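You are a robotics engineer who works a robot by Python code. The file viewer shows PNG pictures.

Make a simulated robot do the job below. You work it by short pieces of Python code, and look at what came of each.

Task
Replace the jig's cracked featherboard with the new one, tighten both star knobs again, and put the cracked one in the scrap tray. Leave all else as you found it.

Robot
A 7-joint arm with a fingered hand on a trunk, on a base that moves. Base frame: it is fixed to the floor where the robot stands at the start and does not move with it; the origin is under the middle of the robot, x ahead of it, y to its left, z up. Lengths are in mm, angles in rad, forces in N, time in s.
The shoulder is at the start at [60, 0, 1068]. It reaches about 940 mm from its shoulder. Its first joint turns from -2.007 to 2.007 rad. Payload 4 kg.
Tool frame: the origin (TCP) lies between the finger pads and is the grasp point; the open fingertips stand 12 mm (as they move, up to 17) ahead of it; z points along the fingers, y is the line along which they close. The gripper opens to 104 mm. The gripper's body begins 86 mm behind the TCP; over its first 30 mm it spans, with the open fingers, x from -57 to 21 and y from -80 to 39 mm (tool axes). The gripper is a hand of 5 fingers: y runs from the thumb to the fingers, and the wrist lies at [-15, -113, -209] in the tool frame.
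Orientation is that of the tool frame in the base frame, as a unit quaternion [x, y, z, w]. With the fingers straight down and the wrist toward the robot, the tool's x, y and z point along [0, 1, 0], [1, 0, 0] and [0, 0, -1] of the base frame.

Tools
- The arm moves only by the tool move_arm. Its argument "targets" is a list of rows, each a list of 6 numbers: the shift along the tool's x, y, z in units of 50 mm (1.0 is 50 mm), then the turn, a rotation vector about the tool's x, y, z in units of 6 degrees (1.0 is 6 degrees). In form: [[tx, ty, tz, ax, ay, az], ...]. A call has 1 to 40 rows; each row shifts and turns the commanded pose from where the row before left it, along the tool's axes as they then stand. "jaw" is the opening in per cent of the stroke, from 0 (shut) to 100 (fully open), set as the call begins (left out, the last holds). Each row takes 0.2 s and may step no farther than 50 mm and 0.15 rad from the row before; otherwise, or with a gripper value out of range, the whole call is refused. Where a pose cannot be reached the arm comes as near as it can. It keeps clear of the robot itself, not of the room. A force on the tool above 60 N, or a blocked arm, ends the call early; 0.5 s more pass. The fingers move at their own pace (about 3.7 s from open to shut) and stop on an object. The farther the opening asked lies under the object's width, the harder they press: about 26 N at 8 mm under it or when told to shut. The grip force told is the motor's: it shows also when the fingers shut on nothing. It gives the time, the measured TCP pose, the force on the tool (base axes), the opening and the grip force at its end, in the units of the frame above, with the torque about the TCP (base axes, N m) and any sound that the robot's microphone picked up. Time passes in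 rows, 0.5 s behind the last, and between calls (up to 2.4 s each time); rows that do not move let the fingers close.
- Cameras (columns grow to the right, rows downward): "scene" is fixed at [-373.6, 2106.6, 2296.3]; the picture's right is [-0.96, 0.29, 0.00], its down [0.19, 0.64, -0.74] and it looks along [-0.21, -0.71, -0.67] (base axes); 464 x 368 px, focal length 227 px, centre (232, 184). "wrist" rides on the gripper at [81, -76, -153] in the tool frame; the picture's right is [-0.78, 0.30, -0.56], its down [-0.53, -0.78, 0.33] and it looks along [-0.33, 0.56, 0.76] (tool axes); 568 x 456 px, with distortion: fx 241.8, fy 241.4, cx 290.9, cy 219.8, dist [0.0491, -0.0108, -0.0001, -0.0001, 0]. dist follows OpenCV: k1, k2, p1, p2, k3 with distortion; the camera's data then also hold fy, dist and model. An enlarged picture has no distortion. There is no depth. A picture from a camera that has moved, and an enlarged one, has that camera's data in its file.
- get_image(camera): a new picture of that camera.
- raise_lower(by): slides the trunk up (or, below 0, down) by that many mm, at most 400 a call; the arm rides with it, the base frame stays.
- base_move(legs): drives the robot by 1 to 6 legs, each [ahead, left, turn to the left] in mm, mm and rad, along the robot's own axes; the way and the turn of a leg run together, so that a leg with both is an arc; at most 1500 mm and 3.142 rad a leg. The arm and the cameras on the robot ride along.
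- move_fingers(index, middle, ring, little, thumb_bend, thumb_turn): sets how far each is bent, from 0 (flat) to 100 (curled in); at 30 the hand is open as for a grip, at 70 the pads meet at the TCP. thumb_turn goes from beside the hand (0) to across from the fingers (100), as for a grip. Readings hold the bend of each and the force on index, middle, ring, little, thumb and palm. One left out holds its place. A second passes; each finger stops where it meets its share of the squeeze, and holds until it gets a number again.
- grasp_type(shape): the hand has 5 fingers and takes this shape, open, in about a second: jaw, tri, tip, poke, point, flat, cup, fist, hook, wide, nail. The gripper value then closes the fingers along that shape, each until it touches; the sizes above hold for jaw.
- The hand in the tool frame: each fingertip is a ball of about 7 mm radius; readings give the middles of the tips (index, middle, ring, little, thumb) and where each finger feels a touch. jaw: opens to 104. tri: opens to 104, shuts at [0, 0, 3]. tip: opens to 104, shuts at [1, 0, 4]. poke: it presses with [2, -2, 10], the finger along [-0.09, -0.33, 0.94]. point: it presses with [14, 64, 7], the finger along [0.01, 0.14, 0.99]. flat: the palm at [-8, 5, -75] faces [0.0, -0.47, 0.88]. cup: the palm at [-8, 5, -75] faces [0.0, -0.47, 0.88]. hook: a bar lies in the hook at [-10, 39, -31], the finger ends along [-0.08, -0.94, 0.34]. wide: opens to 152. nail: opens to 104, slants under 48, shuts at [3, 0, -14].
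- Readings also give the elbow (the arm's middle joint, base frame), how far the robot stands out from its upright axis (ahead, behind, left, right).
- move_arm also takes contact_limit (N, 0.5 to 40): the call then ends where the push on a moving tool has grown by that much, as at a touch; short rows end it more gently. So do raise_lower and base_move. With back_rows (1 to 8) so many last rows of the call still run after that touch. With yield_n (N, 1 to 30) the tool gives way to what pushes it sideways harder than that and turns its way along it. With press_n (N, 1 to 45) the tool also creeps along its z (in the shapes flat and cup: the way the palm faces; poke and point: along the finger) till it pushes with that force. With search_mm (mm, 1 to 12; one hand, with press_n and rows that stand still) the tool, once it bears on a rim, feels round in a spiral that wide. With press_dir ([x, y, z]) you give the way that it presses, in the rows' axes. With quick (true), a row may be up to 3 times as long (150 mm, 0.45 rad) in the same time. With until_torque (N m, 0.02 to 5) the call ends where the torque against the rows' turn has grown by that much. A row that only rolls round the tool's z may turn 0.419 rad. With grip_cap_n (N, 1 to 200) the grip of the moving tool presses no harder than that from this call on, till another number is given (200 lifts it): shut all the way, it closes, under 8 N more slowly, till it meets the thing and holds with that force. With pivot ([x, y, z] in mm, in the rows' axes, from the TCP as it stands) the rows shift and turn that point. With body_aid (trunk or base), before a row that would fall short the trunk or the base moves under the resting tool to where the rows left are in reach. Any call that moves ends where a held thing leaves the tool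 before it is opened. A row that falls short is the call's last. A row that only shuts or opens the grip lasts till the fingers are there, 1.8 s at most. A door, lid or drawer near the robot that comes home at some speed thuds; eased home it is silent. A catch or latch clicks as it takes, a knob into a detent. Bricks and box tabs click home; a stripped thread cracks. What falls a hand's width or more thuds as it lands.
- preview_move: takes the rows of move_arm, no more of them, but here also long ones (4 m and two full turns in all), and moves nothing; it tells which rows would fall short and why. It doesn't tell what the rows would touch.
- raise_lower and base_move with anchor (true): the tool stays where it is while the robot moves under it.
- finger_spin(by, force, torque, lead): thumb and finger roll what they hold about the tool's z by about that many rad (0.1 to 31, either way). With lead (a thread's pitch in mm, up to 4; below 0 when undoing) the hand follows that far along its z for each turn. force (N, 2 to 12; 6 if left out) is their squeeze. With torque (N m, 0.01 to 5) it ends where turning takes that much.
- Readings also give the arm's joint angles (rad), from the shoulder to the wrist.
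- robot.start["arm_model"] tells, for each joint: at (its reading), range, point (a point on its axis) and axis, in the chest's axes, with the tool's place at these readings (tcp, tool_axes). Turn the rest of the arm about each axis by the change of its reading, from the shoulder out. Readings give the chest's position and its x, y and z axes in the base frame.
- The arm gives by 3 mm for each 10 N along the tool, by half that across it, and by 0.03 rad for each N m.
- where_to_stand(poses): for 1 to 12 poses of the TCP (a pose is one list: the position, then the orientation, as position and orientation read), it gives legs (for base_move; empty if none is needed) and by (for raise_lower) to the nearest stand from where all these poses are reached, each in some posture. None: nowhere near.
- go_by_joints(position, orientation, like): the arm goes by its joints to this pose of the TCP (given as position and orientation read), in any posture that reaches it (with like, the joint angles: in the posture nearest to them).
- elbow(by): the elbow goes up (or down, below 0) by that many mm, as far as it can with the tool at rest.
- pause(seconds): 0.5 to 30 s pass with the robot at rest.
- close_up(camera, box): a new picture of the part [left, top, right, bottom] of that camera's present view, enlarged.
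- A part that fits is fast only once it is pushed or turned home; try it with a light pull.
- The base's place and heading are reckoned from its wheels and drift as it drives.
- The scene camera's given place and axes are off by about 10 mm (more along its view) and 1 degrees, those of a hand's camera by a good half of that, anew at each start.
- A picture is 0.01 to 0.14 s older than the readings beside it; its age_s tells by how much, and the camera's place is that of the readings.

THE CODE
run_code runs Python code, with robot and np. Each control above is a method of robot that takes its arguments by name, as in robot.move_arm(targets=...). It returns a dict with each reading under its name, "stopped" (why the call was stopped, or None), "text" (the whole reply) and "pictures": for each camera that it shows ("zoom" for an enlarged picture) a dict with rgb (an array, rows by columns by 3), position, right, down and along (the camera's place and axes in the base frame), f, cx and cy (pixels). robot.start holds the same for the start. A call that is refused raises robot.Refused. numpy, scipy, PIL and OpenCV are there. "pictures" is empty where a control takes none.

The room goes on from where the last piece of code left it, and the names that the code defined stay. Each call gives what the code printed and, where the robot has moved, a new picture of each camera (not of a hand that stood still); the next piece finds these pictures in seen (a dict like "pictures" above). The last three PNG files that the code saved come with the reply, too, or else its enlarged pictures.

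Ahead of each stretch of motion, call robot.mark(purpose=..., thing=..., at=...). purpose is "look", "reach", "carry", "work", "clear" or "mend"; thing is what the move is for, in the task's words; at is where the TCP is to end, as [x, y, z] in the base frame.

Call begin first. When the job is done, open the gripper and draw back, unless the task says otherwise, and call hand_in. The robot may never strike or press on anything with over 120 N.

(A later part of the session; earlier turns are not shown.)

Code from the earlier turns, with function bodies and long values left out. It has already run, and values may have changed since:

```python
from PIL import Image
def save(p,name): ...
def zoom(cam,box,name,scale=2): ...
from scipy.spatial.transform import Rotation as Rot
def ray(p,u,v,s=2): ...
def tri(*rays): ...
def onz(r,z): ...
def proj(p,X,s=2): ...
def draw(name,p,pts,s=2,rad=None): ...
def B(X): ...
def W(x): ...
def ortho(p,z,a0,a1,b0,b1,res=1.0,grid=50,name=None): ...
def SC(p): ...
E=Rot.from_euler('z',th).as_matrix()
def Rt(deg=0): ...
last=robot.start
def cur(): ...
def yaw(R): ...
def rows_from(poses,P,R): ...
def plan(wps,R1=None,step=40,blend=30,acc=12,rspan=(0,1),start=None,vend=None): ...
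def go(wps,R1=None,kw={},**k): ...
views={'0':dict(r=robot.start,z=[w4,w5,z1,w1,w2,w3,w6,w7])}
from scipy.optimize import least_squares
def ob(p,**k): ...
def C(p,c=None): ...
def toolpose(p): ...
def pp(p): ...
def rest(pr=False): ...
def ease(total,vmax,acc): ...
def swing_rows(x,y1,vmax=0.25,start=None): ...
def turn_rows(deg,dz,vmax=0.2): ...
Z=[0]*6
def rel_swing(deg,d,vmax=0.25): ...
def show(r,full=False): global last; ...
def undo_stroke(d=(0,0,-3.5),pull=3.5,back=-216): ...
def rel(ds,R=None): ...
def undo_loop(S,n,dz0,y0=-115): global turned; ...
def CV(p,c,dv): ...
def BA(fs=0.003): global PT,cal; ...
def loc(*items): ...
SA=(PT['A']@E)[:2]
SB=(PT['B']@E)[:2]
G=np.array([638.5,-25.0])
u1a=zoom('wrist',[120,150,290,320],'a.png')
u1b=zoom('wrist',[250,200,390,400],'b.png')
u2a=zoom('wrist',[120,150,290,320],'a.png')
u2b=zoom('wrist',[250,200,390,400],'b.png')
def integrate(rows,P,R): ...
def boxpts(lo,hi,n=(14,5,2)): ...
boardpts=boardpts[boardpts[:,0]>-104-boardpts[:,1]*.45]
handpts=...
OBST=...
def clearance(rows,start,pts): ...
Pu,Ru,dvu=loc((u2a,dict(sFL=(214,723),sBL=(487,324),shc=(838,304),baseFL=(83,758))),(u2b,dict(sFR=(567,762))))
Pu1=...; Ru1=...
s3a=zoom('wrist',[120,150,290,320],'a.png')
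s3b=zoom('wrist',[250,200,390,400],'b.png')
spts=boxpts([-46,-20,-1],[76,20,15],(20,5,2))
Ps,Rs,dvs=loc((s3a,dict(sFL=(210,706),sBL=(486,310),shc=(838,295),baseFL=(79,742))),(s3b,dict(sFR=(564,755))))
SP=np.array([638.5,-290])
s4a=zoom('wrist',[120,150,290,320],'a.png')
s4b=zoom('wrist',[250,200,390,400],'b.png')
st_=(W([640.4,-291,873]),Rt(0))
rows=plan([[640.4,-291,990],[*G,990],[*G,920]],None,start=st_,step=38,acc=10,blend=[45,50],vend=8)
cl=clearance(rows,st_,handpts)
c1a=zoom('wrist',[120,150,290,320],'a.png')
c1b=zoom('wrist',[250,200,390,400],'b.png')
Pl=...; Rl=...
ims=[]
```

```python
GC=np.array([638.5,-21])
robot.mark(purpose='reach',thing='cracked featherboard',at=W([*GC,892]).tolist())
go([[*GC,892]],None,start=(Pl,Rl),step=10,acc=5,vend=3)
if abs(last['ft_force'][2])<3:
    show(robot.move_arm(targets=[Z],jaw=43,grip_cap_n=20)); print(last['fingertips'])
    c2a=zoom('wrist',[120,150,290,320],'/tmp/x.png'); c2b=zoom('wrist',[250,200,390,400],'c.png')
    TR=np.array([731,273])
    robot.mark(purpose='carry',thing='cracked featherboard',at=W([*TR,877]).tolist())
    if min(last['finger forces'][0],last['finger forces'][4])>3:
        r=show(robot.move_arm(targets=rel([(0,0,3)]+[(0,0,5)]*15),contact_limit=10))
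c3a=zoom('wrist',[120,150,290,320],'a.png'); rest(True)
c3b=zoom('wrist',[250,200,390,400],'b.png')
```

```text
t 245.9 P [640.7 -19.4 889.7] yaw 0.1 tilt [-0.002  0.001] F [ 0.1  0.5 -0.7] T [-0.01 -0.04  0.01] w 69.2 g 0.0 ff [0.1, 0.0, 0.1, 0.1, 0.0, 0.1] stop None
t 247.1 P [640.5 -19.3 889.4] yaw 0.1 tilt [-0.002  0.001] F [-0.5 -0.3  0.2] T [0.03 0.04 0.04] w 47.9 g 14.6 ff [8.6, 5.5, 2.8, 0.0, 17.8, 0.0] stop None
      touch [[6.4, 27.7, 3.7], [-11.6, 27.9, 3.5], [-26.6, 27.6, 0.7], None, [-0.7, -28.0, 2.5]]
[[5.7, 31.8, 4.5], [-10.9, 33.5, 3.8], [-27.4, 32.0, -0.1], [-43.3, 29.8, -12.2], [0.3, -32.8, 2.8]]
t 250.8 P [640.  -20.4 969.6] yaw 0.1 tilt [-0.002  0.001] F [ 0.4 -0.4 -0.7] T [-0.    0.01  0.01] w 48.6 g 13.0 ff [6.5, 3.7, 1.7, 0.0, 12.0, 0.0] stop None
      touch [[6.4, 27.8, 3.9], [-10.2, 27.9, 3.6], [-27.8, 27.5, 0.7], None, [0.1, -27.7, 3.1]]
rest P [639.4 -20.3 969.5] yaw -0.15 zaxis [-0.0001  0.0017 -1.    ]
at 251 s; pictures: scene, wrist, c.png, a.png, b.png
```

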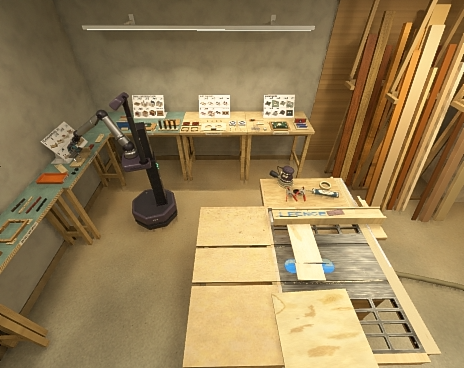

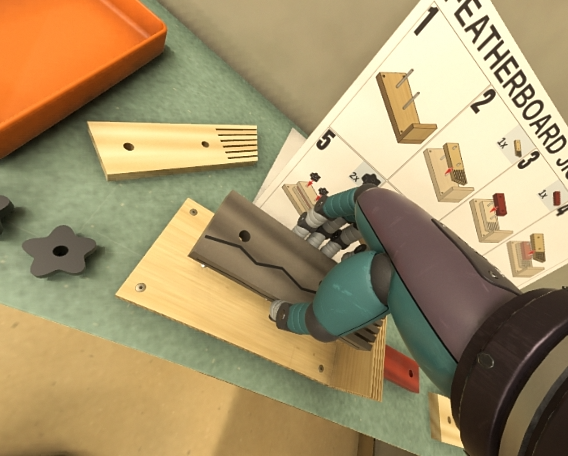

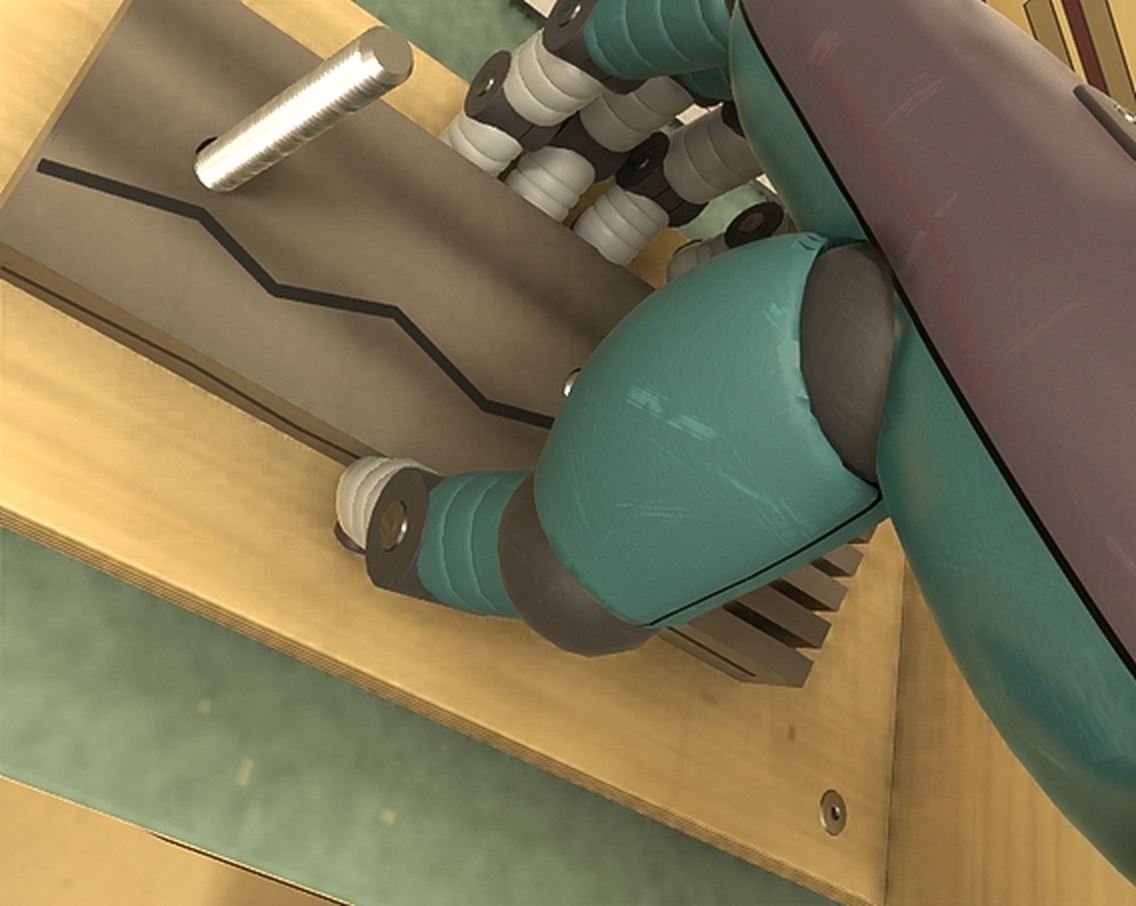

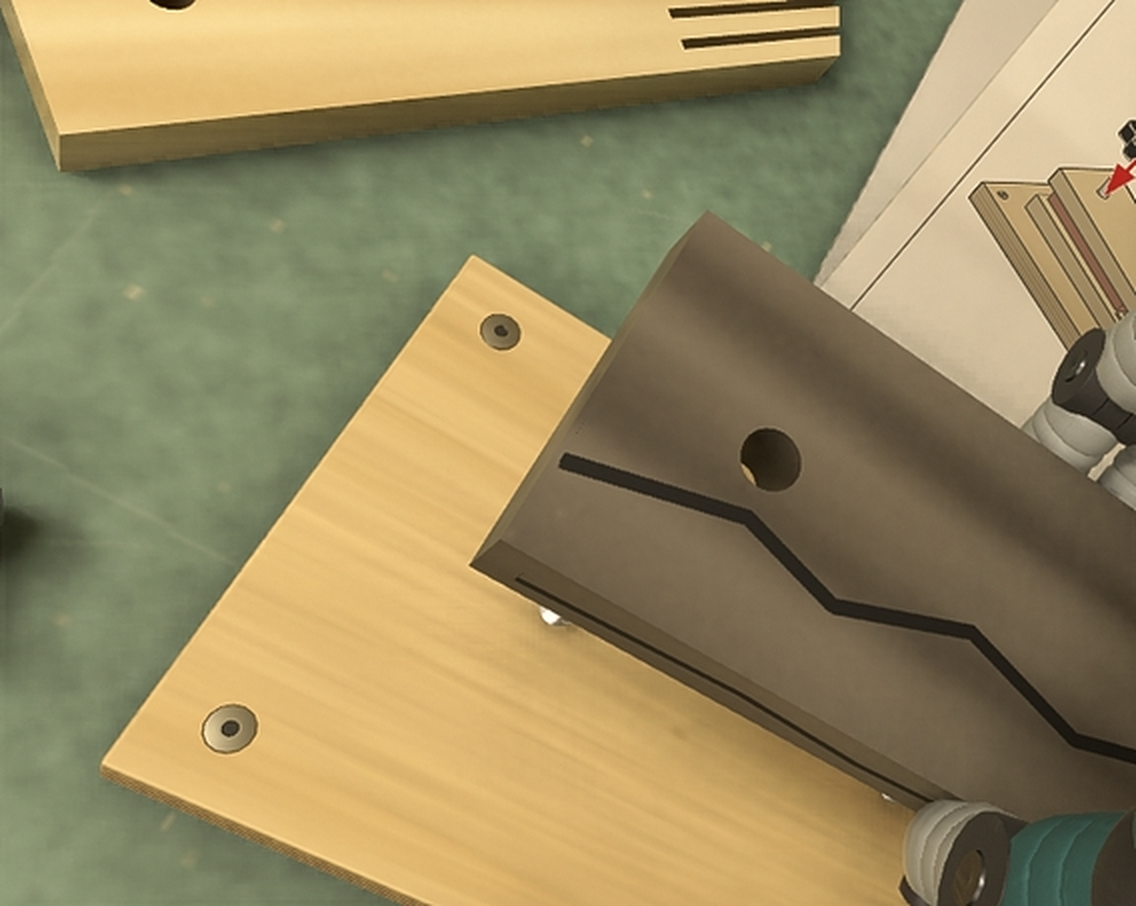

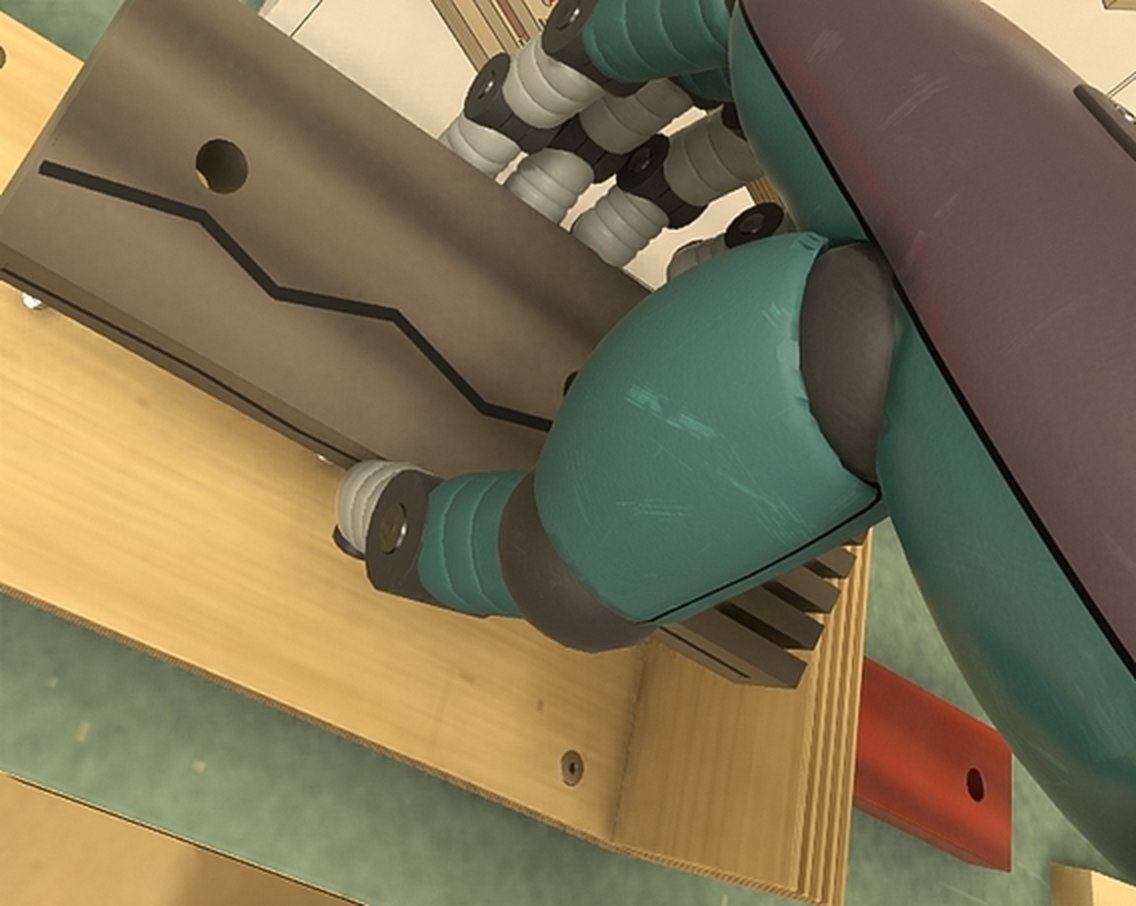

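```python
Pc,Rc_,dvc=loc((c3a,dict(sFL=(230,728),sBL=(500,331),baseFL=(101,764))),(c3b,dict(sFR=(572,767))))
OBST.pop('stack'); OBST['spacer']=([618,-338,860],[662,-213,876])
rows=plan([[665,150,978],[*TR,950],[*TR,913]],Rt(80),start=(Pc,Rc_),step=32,acc=9,blend=[70,28],rspan=(.15,.88),vend=7)
cl=clearance(rows,(Pc,Rc_),np.vstack([boardpts-[4,0,0],handpts])); pv=robot.preview_move(targets=rows)['text']; print(cl,len(rows),pv[:200])
if cl['sheet']>12 and cl['studA']>8 and pv.startswith('every'):
    show(robot.move_arm(targets=rows)); print(last['joint angles'])
t1=zoom('wrist',[100,100,420,400],'a.png'); rest(True)
zoom('scene',[25,150,70,185],'b.png');
```

```text
loc P [639.78 -20.25 969.39] yaw -0.22 tilt [-0.      0.0014] res [ 0.4 -0.  -0.1 -0.1 -0.  -0.6 -0.6  0.2 -0.   0.2  0.5 -0.6  0.1  0.2]
{'jig': 77, 'studA': 11, 'studB': 11, 'fence': 27, 'tray': 2, 'kA': 60, 'kB': 78, 'new': 257, 'spacer': 111, 'sheet': 40, 'wall': 86} 18 every row is in reach
fingertips at the last pose, as now bent (base frame): [[785.0, 95.0, 908.0], [801.0, 89.0, 908.0], [816.0, 81.0, 912.0], [828.0, 72.0, 924.0], [762.0, 34.0, 909.0]]
t 255.3 P [729.2 275.  911.4] yaw 79.9 tilt [ 0.002 -0.006] F [ 0.4  0.9 -1.1] T [ 0.03  0.02 -0.01] w 48.7 g 12.9 ff [6.1, 3.8, 1.9, 0.0, 11.9, 0.1] stop None
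      touch [[5.6, 27.6, 4.4], [-10.8, 28.3, 3.2], [-28.3, 27.4, -0.5], None, [-0.2, -27.9, 3.2]]
[0.257, 1.351, 0.974, 0.468, -0.374, 1.19, -1.121]
rest P [728.5 274.  911.1] yaw 79.77 zaxis [-0.0006 -0.0064 -1.    ]
at 255 s; pictures: scene, wrist, a.png, b.png
```

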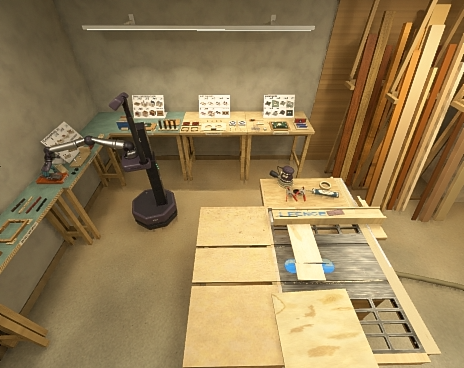

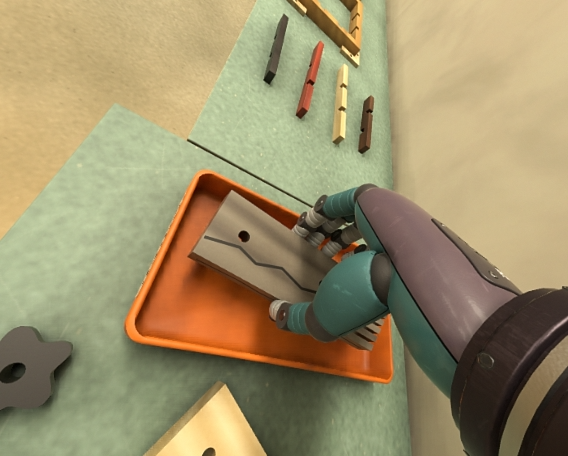

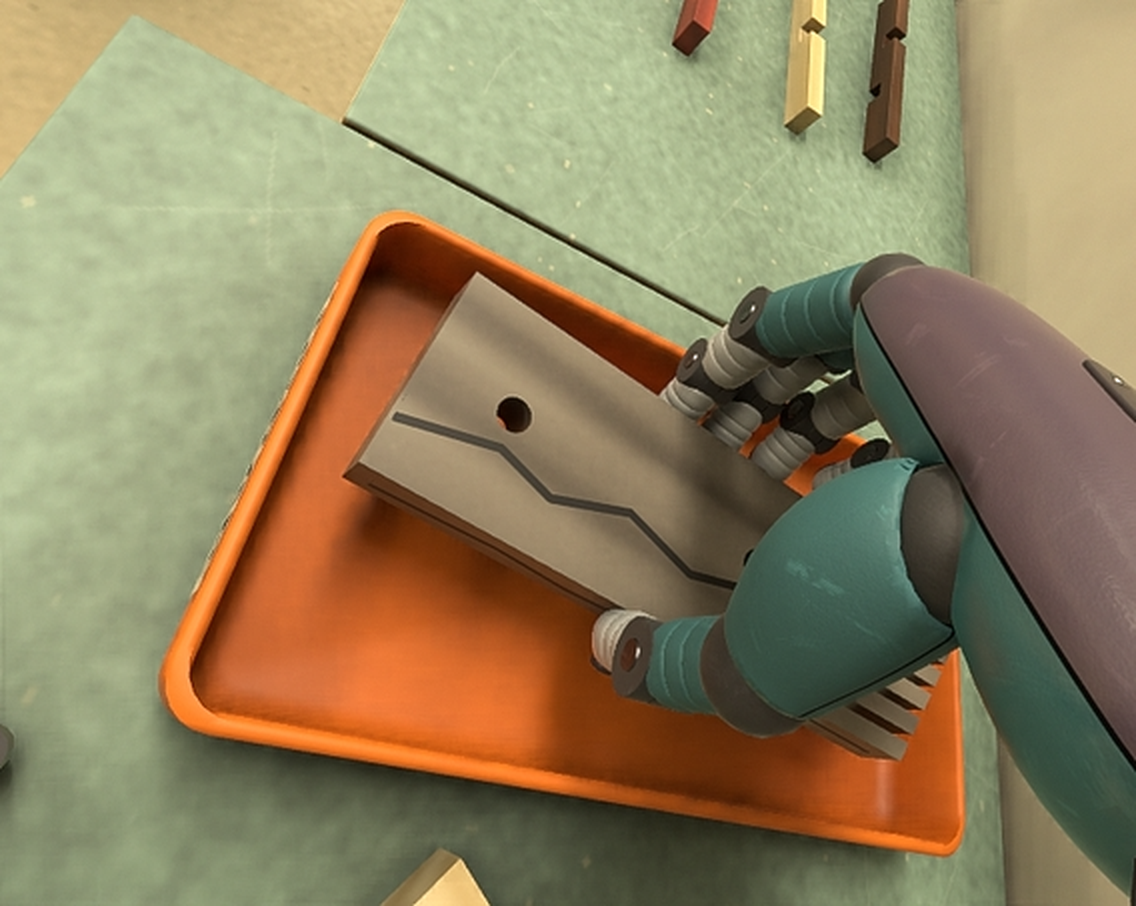

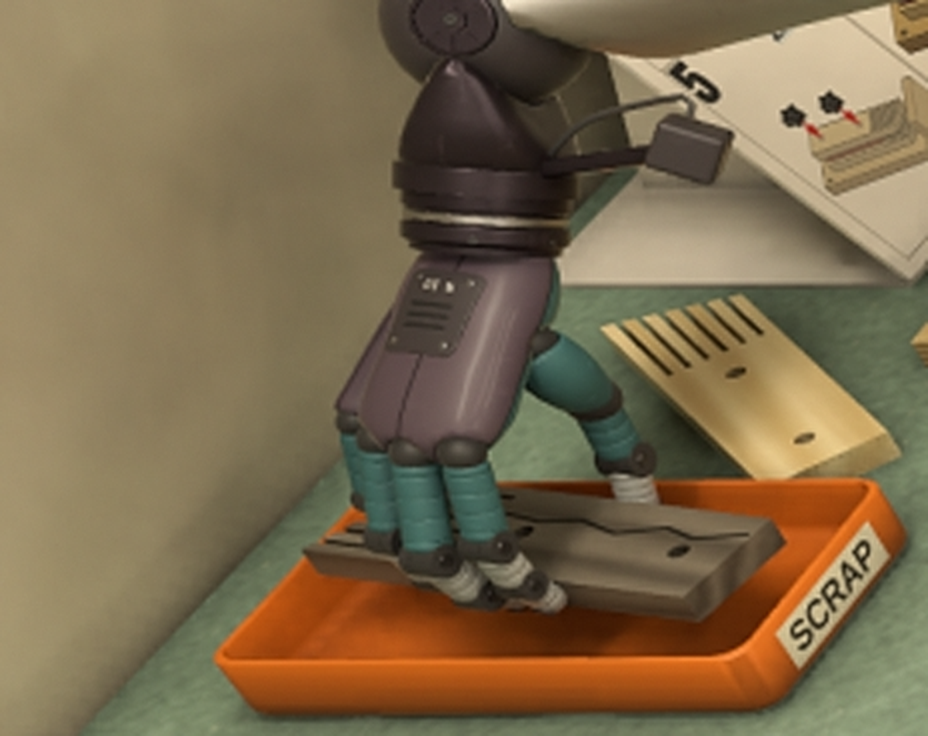

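```python
t2=zoom('scene',[25,150,70,185],'/tmp/x.png')
Pt,Rt_=toolpose(t1)
# tie the scene camera to the hole in the held board
hole=onz(ray(C(t1),513,415),Pt[2]+2.5); o,d=ray(t2,679,551); dS=(hole-o)-d*((hole-o)@d); print(dS)
for n,a,b in [('DIP',(694,362),(536,587)),('PIP',(748,313),(505,548)),('thIP',(631,655),(643,459)),('corner',(476,273),(694,593))]:
    X,e=tri(ray(C(t1),*a),ray(SC(t2),*b)); print(n,(Rt_.T@(X-Pt)).round(1),B(X),e)
for uv in [(205,640),(372,255),(430,232),(670,355),(230,715),(930,838)]: print(B(onz(ray(C(t1),*uv),895)))
```

```text
[ 1.84623043  6.04850442 -7.42179408]
DIP [13.2 39.8 -9.5] [722.6 315.6 920.3] [0.8, 0.8]
PIP [ 16.2  42.6 -35.3] [720.1 319.1 946.1] [0.5, 0.5]
thIP [  7.7 -40.6 -17.5] [713.7 235.6 928.8] [0.3, 0.3]
corner [76.6 26.6 -3.5] [657.8 313.8 914.3] [2.0, 2.0]
[637.1 223.4 895. ]
[637.3 318.9 895. ]
[648.5 333.2 895. ]
[730.3 331.6 895. ]
[646.5 211.5 895. ]
[853.2 211.  895. ]
at 255 s; pictures: x.png
```

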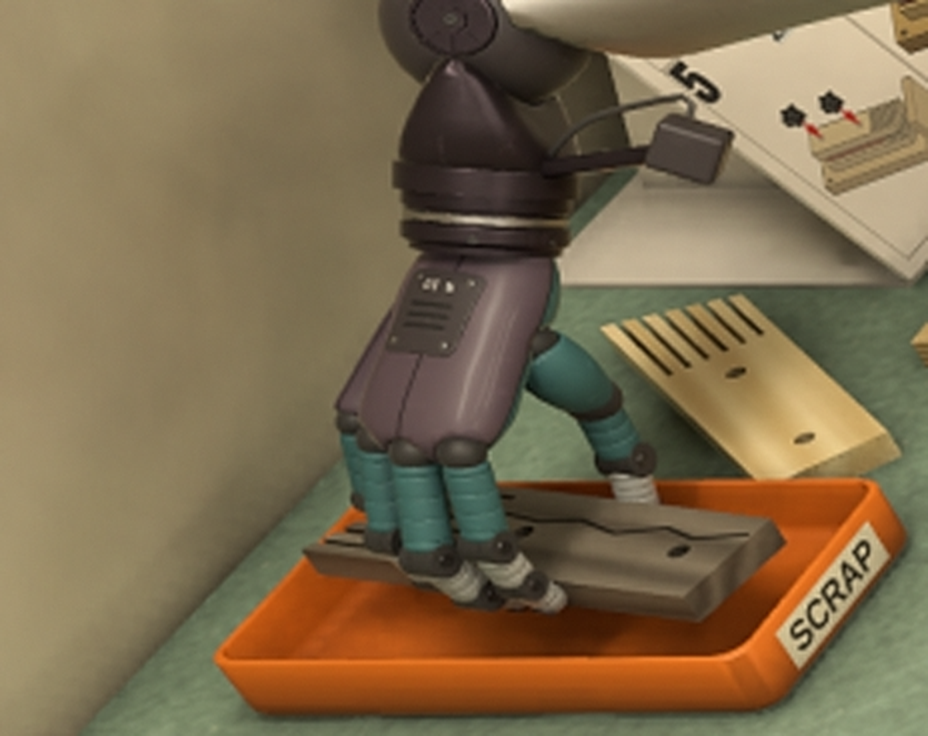

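```python
robot.mark(purpose='carry',thing='cracked featherboard',at=W([729,270.5,875]).tolist())
r=show(robot.move_arm(targets=rel([(0,-2,-4),(0,-2,-4.5)]+[(0,0,-5)]*4+[(0,0,-3)]+[(0,0,-1.4)]*7),contact_limit=3))
t3=zoom('wrist',[100,100,420,400],'a.png'); rest(True)
if r['stopped'] and r['position'][2]<879:
    robot.mark(purpose='clear',thing='cracked featherboard',at=W([729,270.5,930]).tolist())
    show(robot.move_arm(targets=[Z],jaw=59))
    t4=zoom('wrist',[100,100,420,400],'b.png')
```

```text
t 258.5 P [729.5 267.6 877.6] yaw 80.0 tilt [ 0.    -0.006] F [0.3 0.9 0.4] T [0.08 0.   0.03] w 48.7 g 13.2 ff [6.5, 4.4, 2.1, 0.0, 12.0, 0.0] stop stopped in row 13: the force on the tool changed by as much as was asked; the commanded pose now lies on the row's line, as far along as the tool got
      touch [[6.6, 27.9, 4.9], [-9.1, 28.7, 4.6], [-27.9, 26.4, 0.5], None, [0.4, -27.8, 3.4]]
      stopped in row 13 the force on the tool changed by as much as was asked; the commanded pose now lies on the row's line, as far along as the tool got
rest P [729.9 267.2 876.5] yaw 79.83 zaxis [ 0.0025 -0.006  -1.    ]
t 259.6 P [729.5 267.3 877.7] yaw 79.9 tilt [-0.002 -0.008] F [-0.   0.2  0.5] T [ 0.02 -0.01 -0.06] w 64.2 g 0.0 ff [0.1, 0.3, 0.1, 0.0, 0.1, 0.0] stop None
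at 260 s; pictures: scene, wrist, a.png, b.png
```

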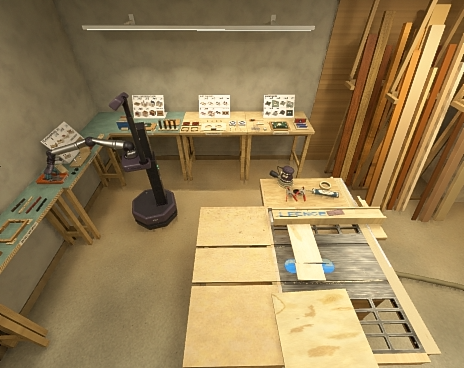

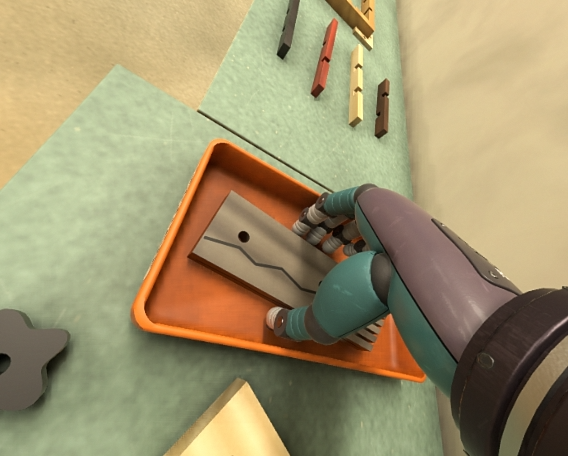

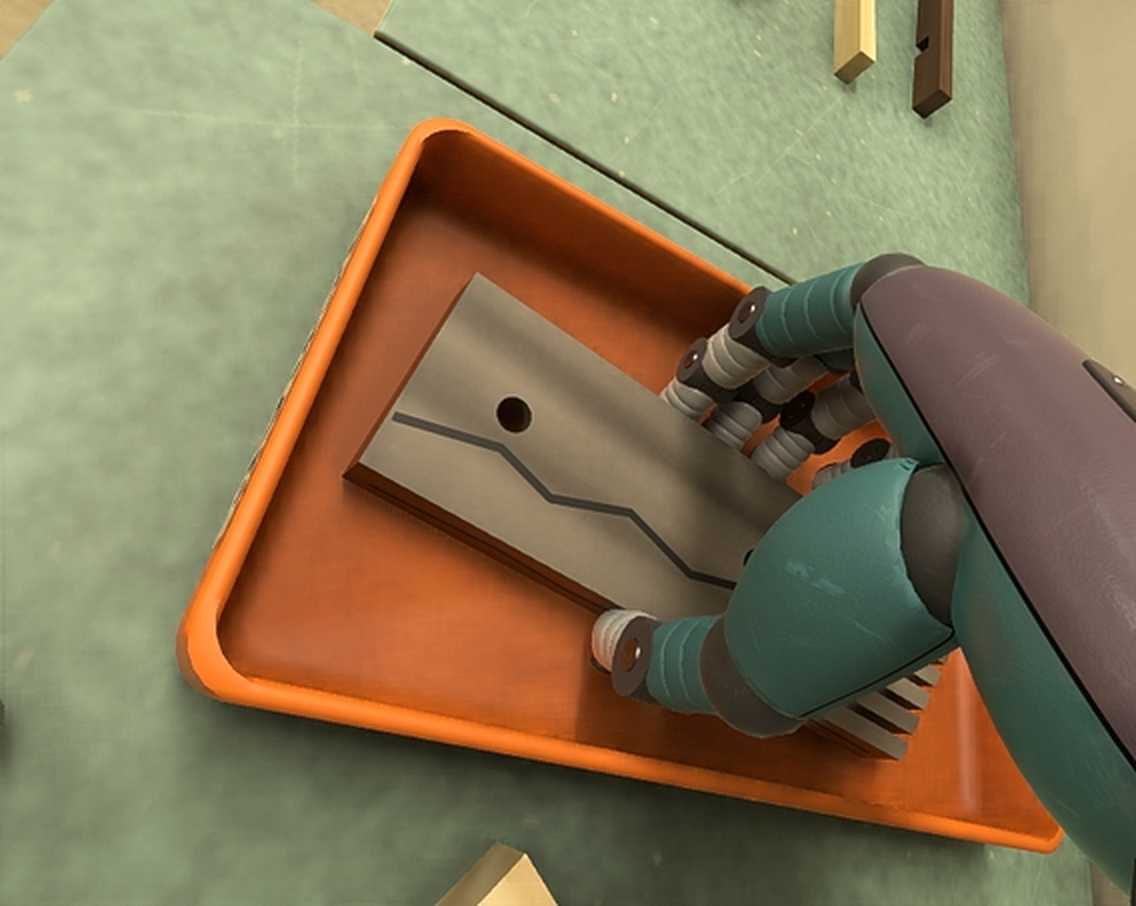

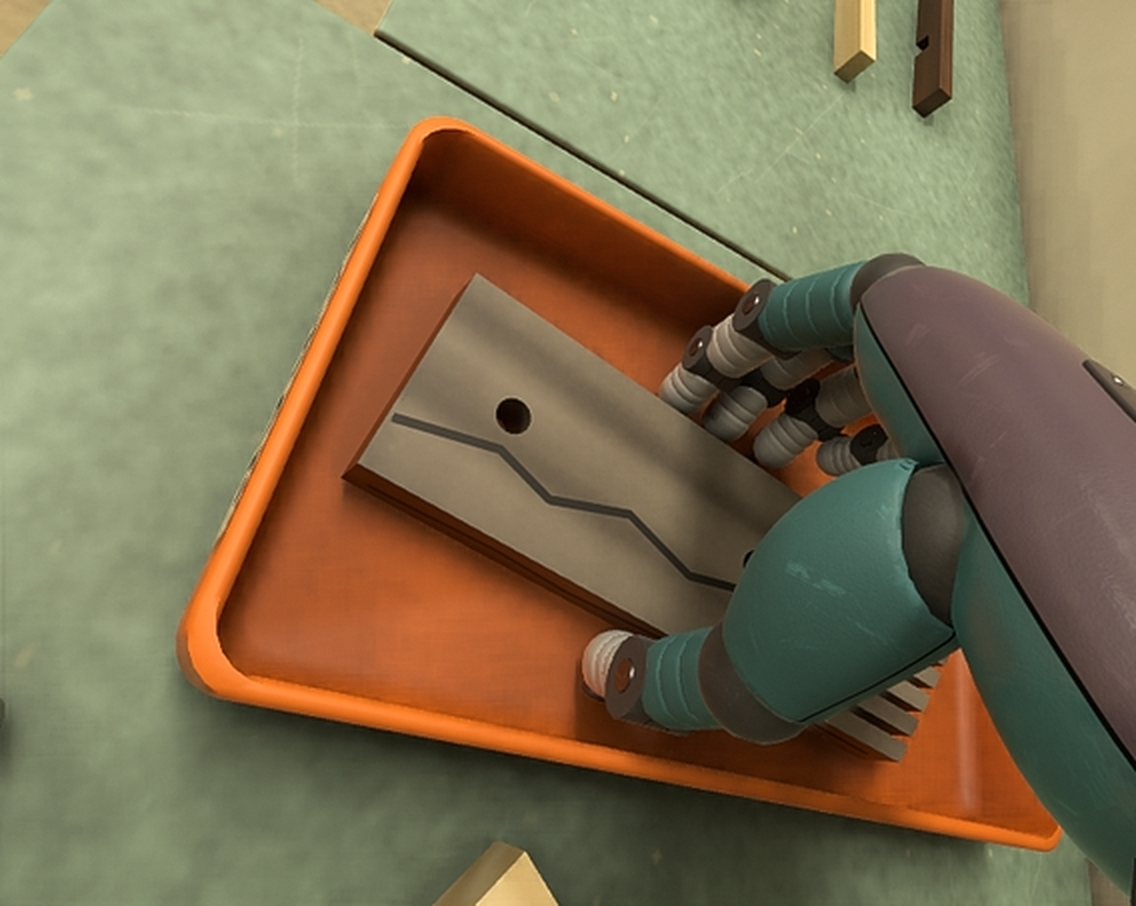

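```python
zt=875.3
n9=C(views['9']['z'][0]); n8=C(views['8']['z'][1])
print([B(onz(ray(n9,*uv),zt)) for uv in [(573,638),(561,339),(434,652),(710,821),(669,215)]])
print([B(onz(ray(n8,*uv),zt)) for uv in [(569,484),(373,571),(841,742)]])
print([B(onz(ray(C(s4b),*uv),zt)) for uv in [(874,753),(798,562),(776,897),(938,627)]])
h1=B(onz(ray(C(s4b),874,753),zt)); dd=B(onz(ray(n9,573,638),zt))-B(onz(ray(n9,561,339),zt))
NY=-np.degrees(np.arctan2(dd[0],dd[1])); ux=dd[:2]/np.linalg.norm(dd[:2]); NP=h1[:2]-ux*58; print(NY,NP)
st_=(W([729.7,267.4,877]),Rt(79.9))
rows=plan([[729.7,267.4,960],[650,120,1000],[625,-330,995],[*NP,960],[*NP,908]],Rt(NY),start=(st_[0],rest()[1]),step=44,acc=10,blend=[50,90,90,35],rspan=(.08,.7),vend=8)
OBST2=dict(OBST); 
cl=clearance(rows[3:],integrate(rows,*st_)[2],handpts); pv=robot.preview_move(targets=rows)['text']; print(cl,len(rows),pv[:100])
print([B(p) for p,_ in integrate(rows,*st_)[:6]])
robot.mark(purpose='reach',thing='new featherboard',at=W([*NP,873]).tolist())
if min(cl.values())>8 and pv.startswith('every') and abs(NY)<8:
    show(robot.move_arm(targets=rows))
    n1a=zoom('wrist',[120,150,290,320],'a.png'); rest(True)
    n1b=zoom('wrist',[250,200,390,400],'b.png')
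    zoom('scene',[25,150,70,185],'c.png')
```

```text
[array([ 605.6, -407.3,  875.3]), array([ 610.9, -487.3,  875.3]), array([ 631.8, -380.4,  875.3]), array([ 576.2, -384.8,  875.3]), array([ 587.1, -554.6,  875.3])]
[array([ 604.6, -409.7,  875.3]), array([ 630.8, -382.6,  875.3]), array([ 574.9, -386.6,  875.3])]
[array([ 606.6, -407.8,  875.3]), array([ 633. , -381.4,  875.3]), array([ 577.3, -384.6,  875.3]), array([ 636.3, -426. ,  875.3])]
3.7903065706935197 [ 610.43409517 -465.67313465]
{'jig': 101, 'studA': 40, 'studB': 41, 'fence': 41, 'tray': 46, 'kA': 100, 'kB': 97, 'new': 15, 'spacer': 94, 'sheet': 66, 'wall': 150} 25 every row is in reach
fingertips at the last pose, as now bent (base frame): [[504.0, -617.0, 901.0]
[array([729.7, 267.4, 882.9]), array([729.8, 267.2, 898.5]), array([729.3, 266. , 923.8]), array([722.2, 252.5, 954.7]), array([704.2, 218.8, 972.7]), array([684.6, 181.8, 982.4])]
t 265.8 P [ 617.9 -465.2  904.5] yaw 4.5 tilt [-0.005  0.006] F [ 0.2  0.6 -0.3] T [0.01 0.   0.02] w 63.6 g 0.0 ff [0.0, 0.1, 0.0, 0.0, 0.1, 0.1] stop None
rest P [ 615.8 -465.7  903.7] yaw 4.40 zaxis [-0.0057  0.0057 -1.    ]
at 266 s; pictures: scene, wrist, a.png, b.png, c.png
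```

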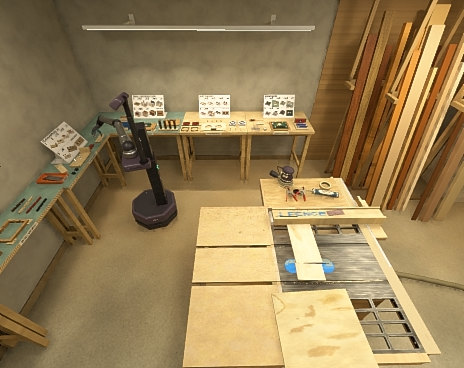

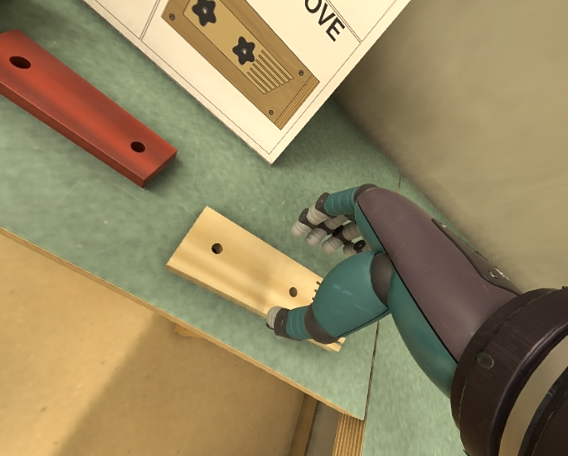

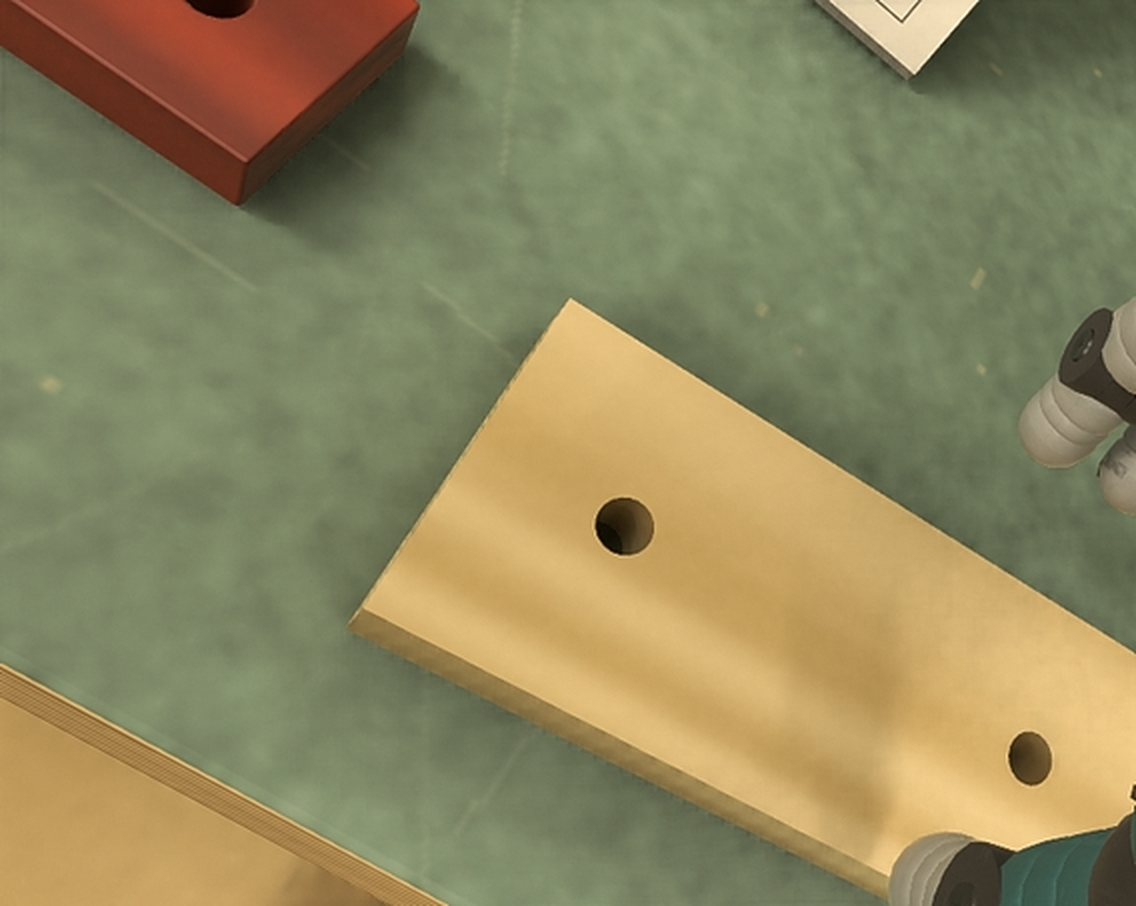

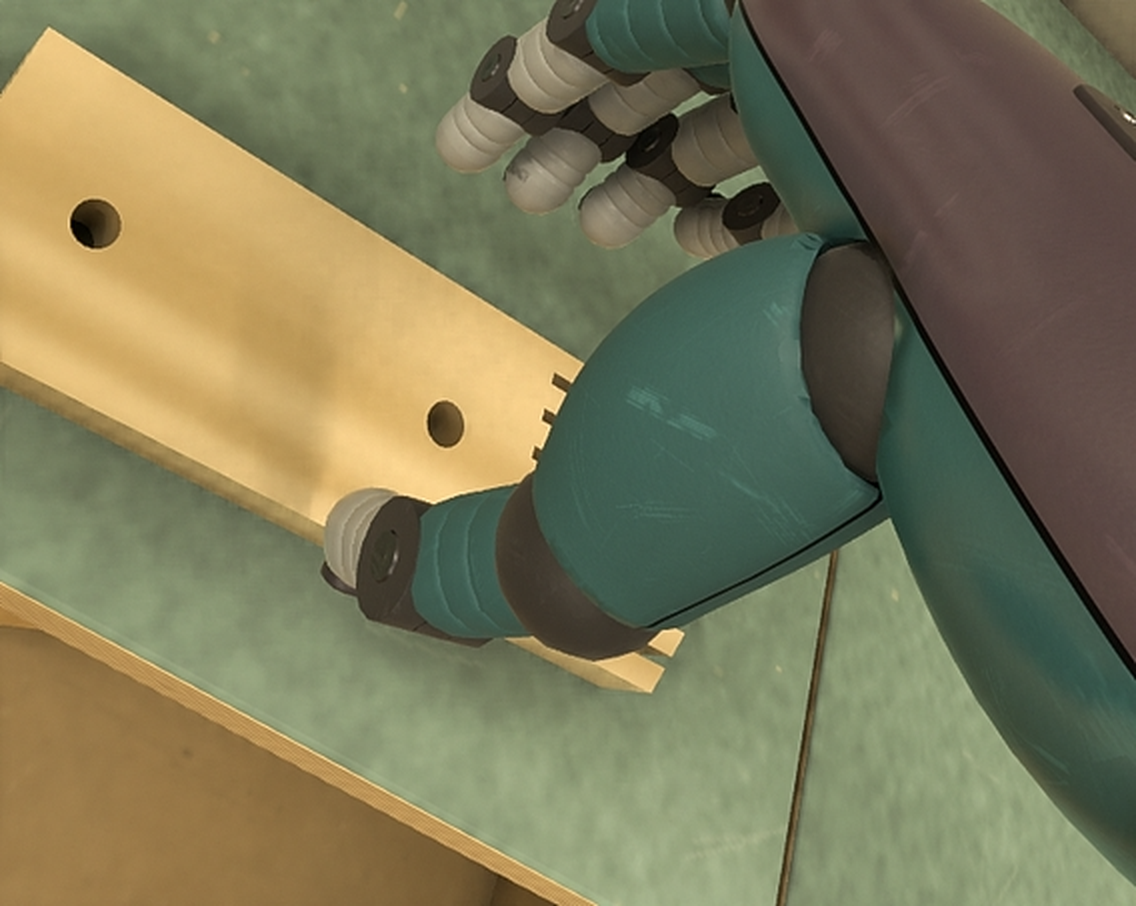

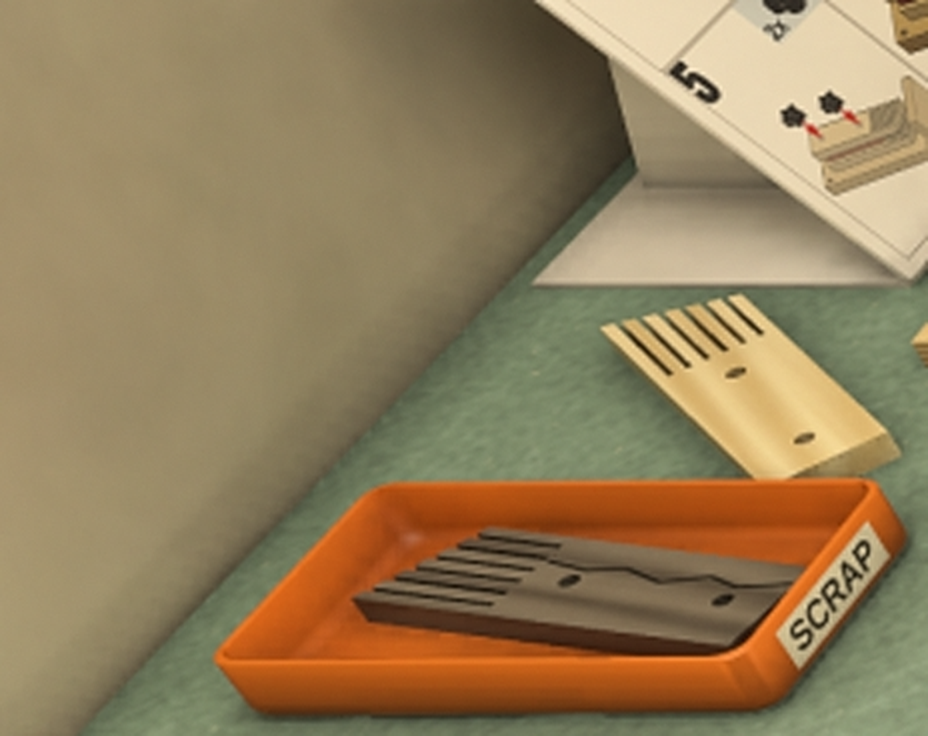

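```python
MB=dict(hA=(0,0,0),hB=(-79.85,0,0),cn=(24.9,-27.9,0),cf=(24.9,27.9,0),cnb=(24.9,-27.9,14.85),tn=(-145.3,-27.9,0),tnb=(-145.3,-27.9,14.85))
MS=dict(hA=(0,0,0),hB=(-79.85,0,0),cn=(19.7,-19.7,0.2),cf=(19.7,19.7,0.2),cnb=(19.7,-19.7,14.7))
def toolcam(p):
    P,R=toolpose(p); q=C(p); q['position']=R.T@(q['position']-P)
    for k in('right','down','along'): q[k]=R.T@q[k]
    return q
def inhand(M,*items,x0=(55,0,0),stilt=0.02,lines=()):
    cams=[(toolcam(p),k) for p,k in items]
    def res(x):
        R=Rot.from_rotvec(x[3:]).as_matrix(); out=[]
        for q,k in cams:
            for n,uv in k.items(): out+=list(proj(q,x[:3]+R@np.array(M[n]))-np.array(uv))
        for p,(e0,e1),uvs in lines:
            q=toolcam(p); a=proj(q,x[:3]+R@np.array(e0)); b=proj(q,x[:3]+R@np.array(e1)); t=(b-a)/np.linalg.norm(b-a)
            for uv in uvs: out.append((np.array(uv)-a)@np.array([-t[1],t[0]]))
        return np.r_[out,x[3:5]/stilt]
    s=least_squares(res,np.r_[x0,0,0,0.]); R=Rot.from_rotvec(s.x[3:]).as_matrix()
    sd=np.sqrt(np.diag(np.linalg.inv(s.jac.T@s.jac)))
    print('in hand',s.x[:3].round(2),'rot deg',np.degrees(s.x[3:]).round(2),'sd',sd[:3].round(2),np.degrees(sd[3:]).round(2),'res',s.fun.round(1))
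    return s.x[:3],R
# check of the method on the upper board as it came off the studs
tb,Rb=inhand(MB,(u2a,dict(hA=(749.5,451.5),cf=(688,204),cn=(478,530),cnb=(449,557))),(u2b,dict(tn=(783,684))))
for h in('hA','hB'): print(h,((Pu+Ru@(tb+Rb@(np.array(MB[h])+[0,0,14.85])))@E).round(2))
print(SA,SB)
tb,Rb=inhand(MB,(n1a,dict(hA=(624.5,526),hB=(1030,758),cf=(570,298),cn=(364,607),cnb=(347,627))),(n1b,dict(tn=(651,692),hB=(446,423),hA=(95,223))),x0=(55,0,28))
Pn,Rn=toolpose(n1a)
gp=(Pn+Rn@(tb+Rb@np.array([-58,0,1.8])))@E; gy=yaw(Rn@Rb); print(gp,gy,(Rn@Rb)[:,2]@E)
```

```text
in hand [52.69  1.05 -1.68] rot deg [-0.38  0.18  0.95] sd [0.08 0.18 0.42] [0.44 0.23 0.09] res [ 1.   0.6 -0.1  0.3 -0.6 -0.4 -0.2 -0.2  0.  -0.3 -0.3  0.2]
hA [641.36  29.57 955.92]
hB [639.43 -50.25 955.36]
[638.85512781  30.36445509] [638.38799204 -49.48353701]
in hand [57.54 -4.8  29.45] rot deg [-0.62 -0.63  0.6 ] sd [0.08 0.15 0.42] [0.48 0.24 0.08] res [ 0.2 -0.5 -0.  -0.5  0.5  0.4 -0.4  0.1 -0.5  0.1  0.2  0.  -0.6  0.2  0.7  0.1 -0.5 -0.6]
[ 610.25270477 -466.45306907  873.12677417] 3.802684522969732 [ 0.00597463 -0.00458867 -0.99997162]
at 266 s; pictures: none, as the robot has not moved
```

```python
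t_,R_=inhand(MB,(u1a,dict(cf=(684,205),cn=(474,531),cnb=(446,558))),(u1b,dict(tn=(786,684))),stilt=.005)
for h in('hA','hB'): print(h,((Pu1+Ru1@(t_+R_@np.array(MB[h])))@E).round(2))
robot.mark(purpose='reach',thing='new featherboard',at=W(gp).tolist())
go([[gp[0],gp[1],893],[gp[0],gp[1],873.6]],Rt(gy+.3),start=(Pn,Rn),step=9,acc=5,vend=3,blend=6,kw=dict(jaw=66))
n2a=zoom('wrist',[120,150,290,320],'a.png'); rest(True)
n2b=zoom('wrist',[250,200,390,400],'b.png')
```

```text
in hand [53.01  0.74 -1.82] rot deg [-0.05 -0.07  0.85] sd [0.08 0.16 0.38] [0.24 0.17 0.08] res [ 0.2 -0.   0.1 -0.5 -0.2  0.6 -0.1 -0.1 -0.2 -0.2]
hA [639.56  30.28 923.38]
hB [638.48 -49.56 923.3 ]
t 267.3 P [ 611.2 -465.6  874.8] yaw 4.1 tilt [ 0.002 -0.001] F [0.6 0.1 0.3] T [-0.02  0.   -0.05] w 69.9 g 0.1 ff [0.0, 0.1, 0.0, 0.0, 0.0, 0.0] stop None
rest P [ 610.1 -466.8  874.3] yaw 3.99 zaxis [ 0.0001 -0.0031 -1.    ]
at 267 s; pictures: scene, wrist, a.png, b.png
```

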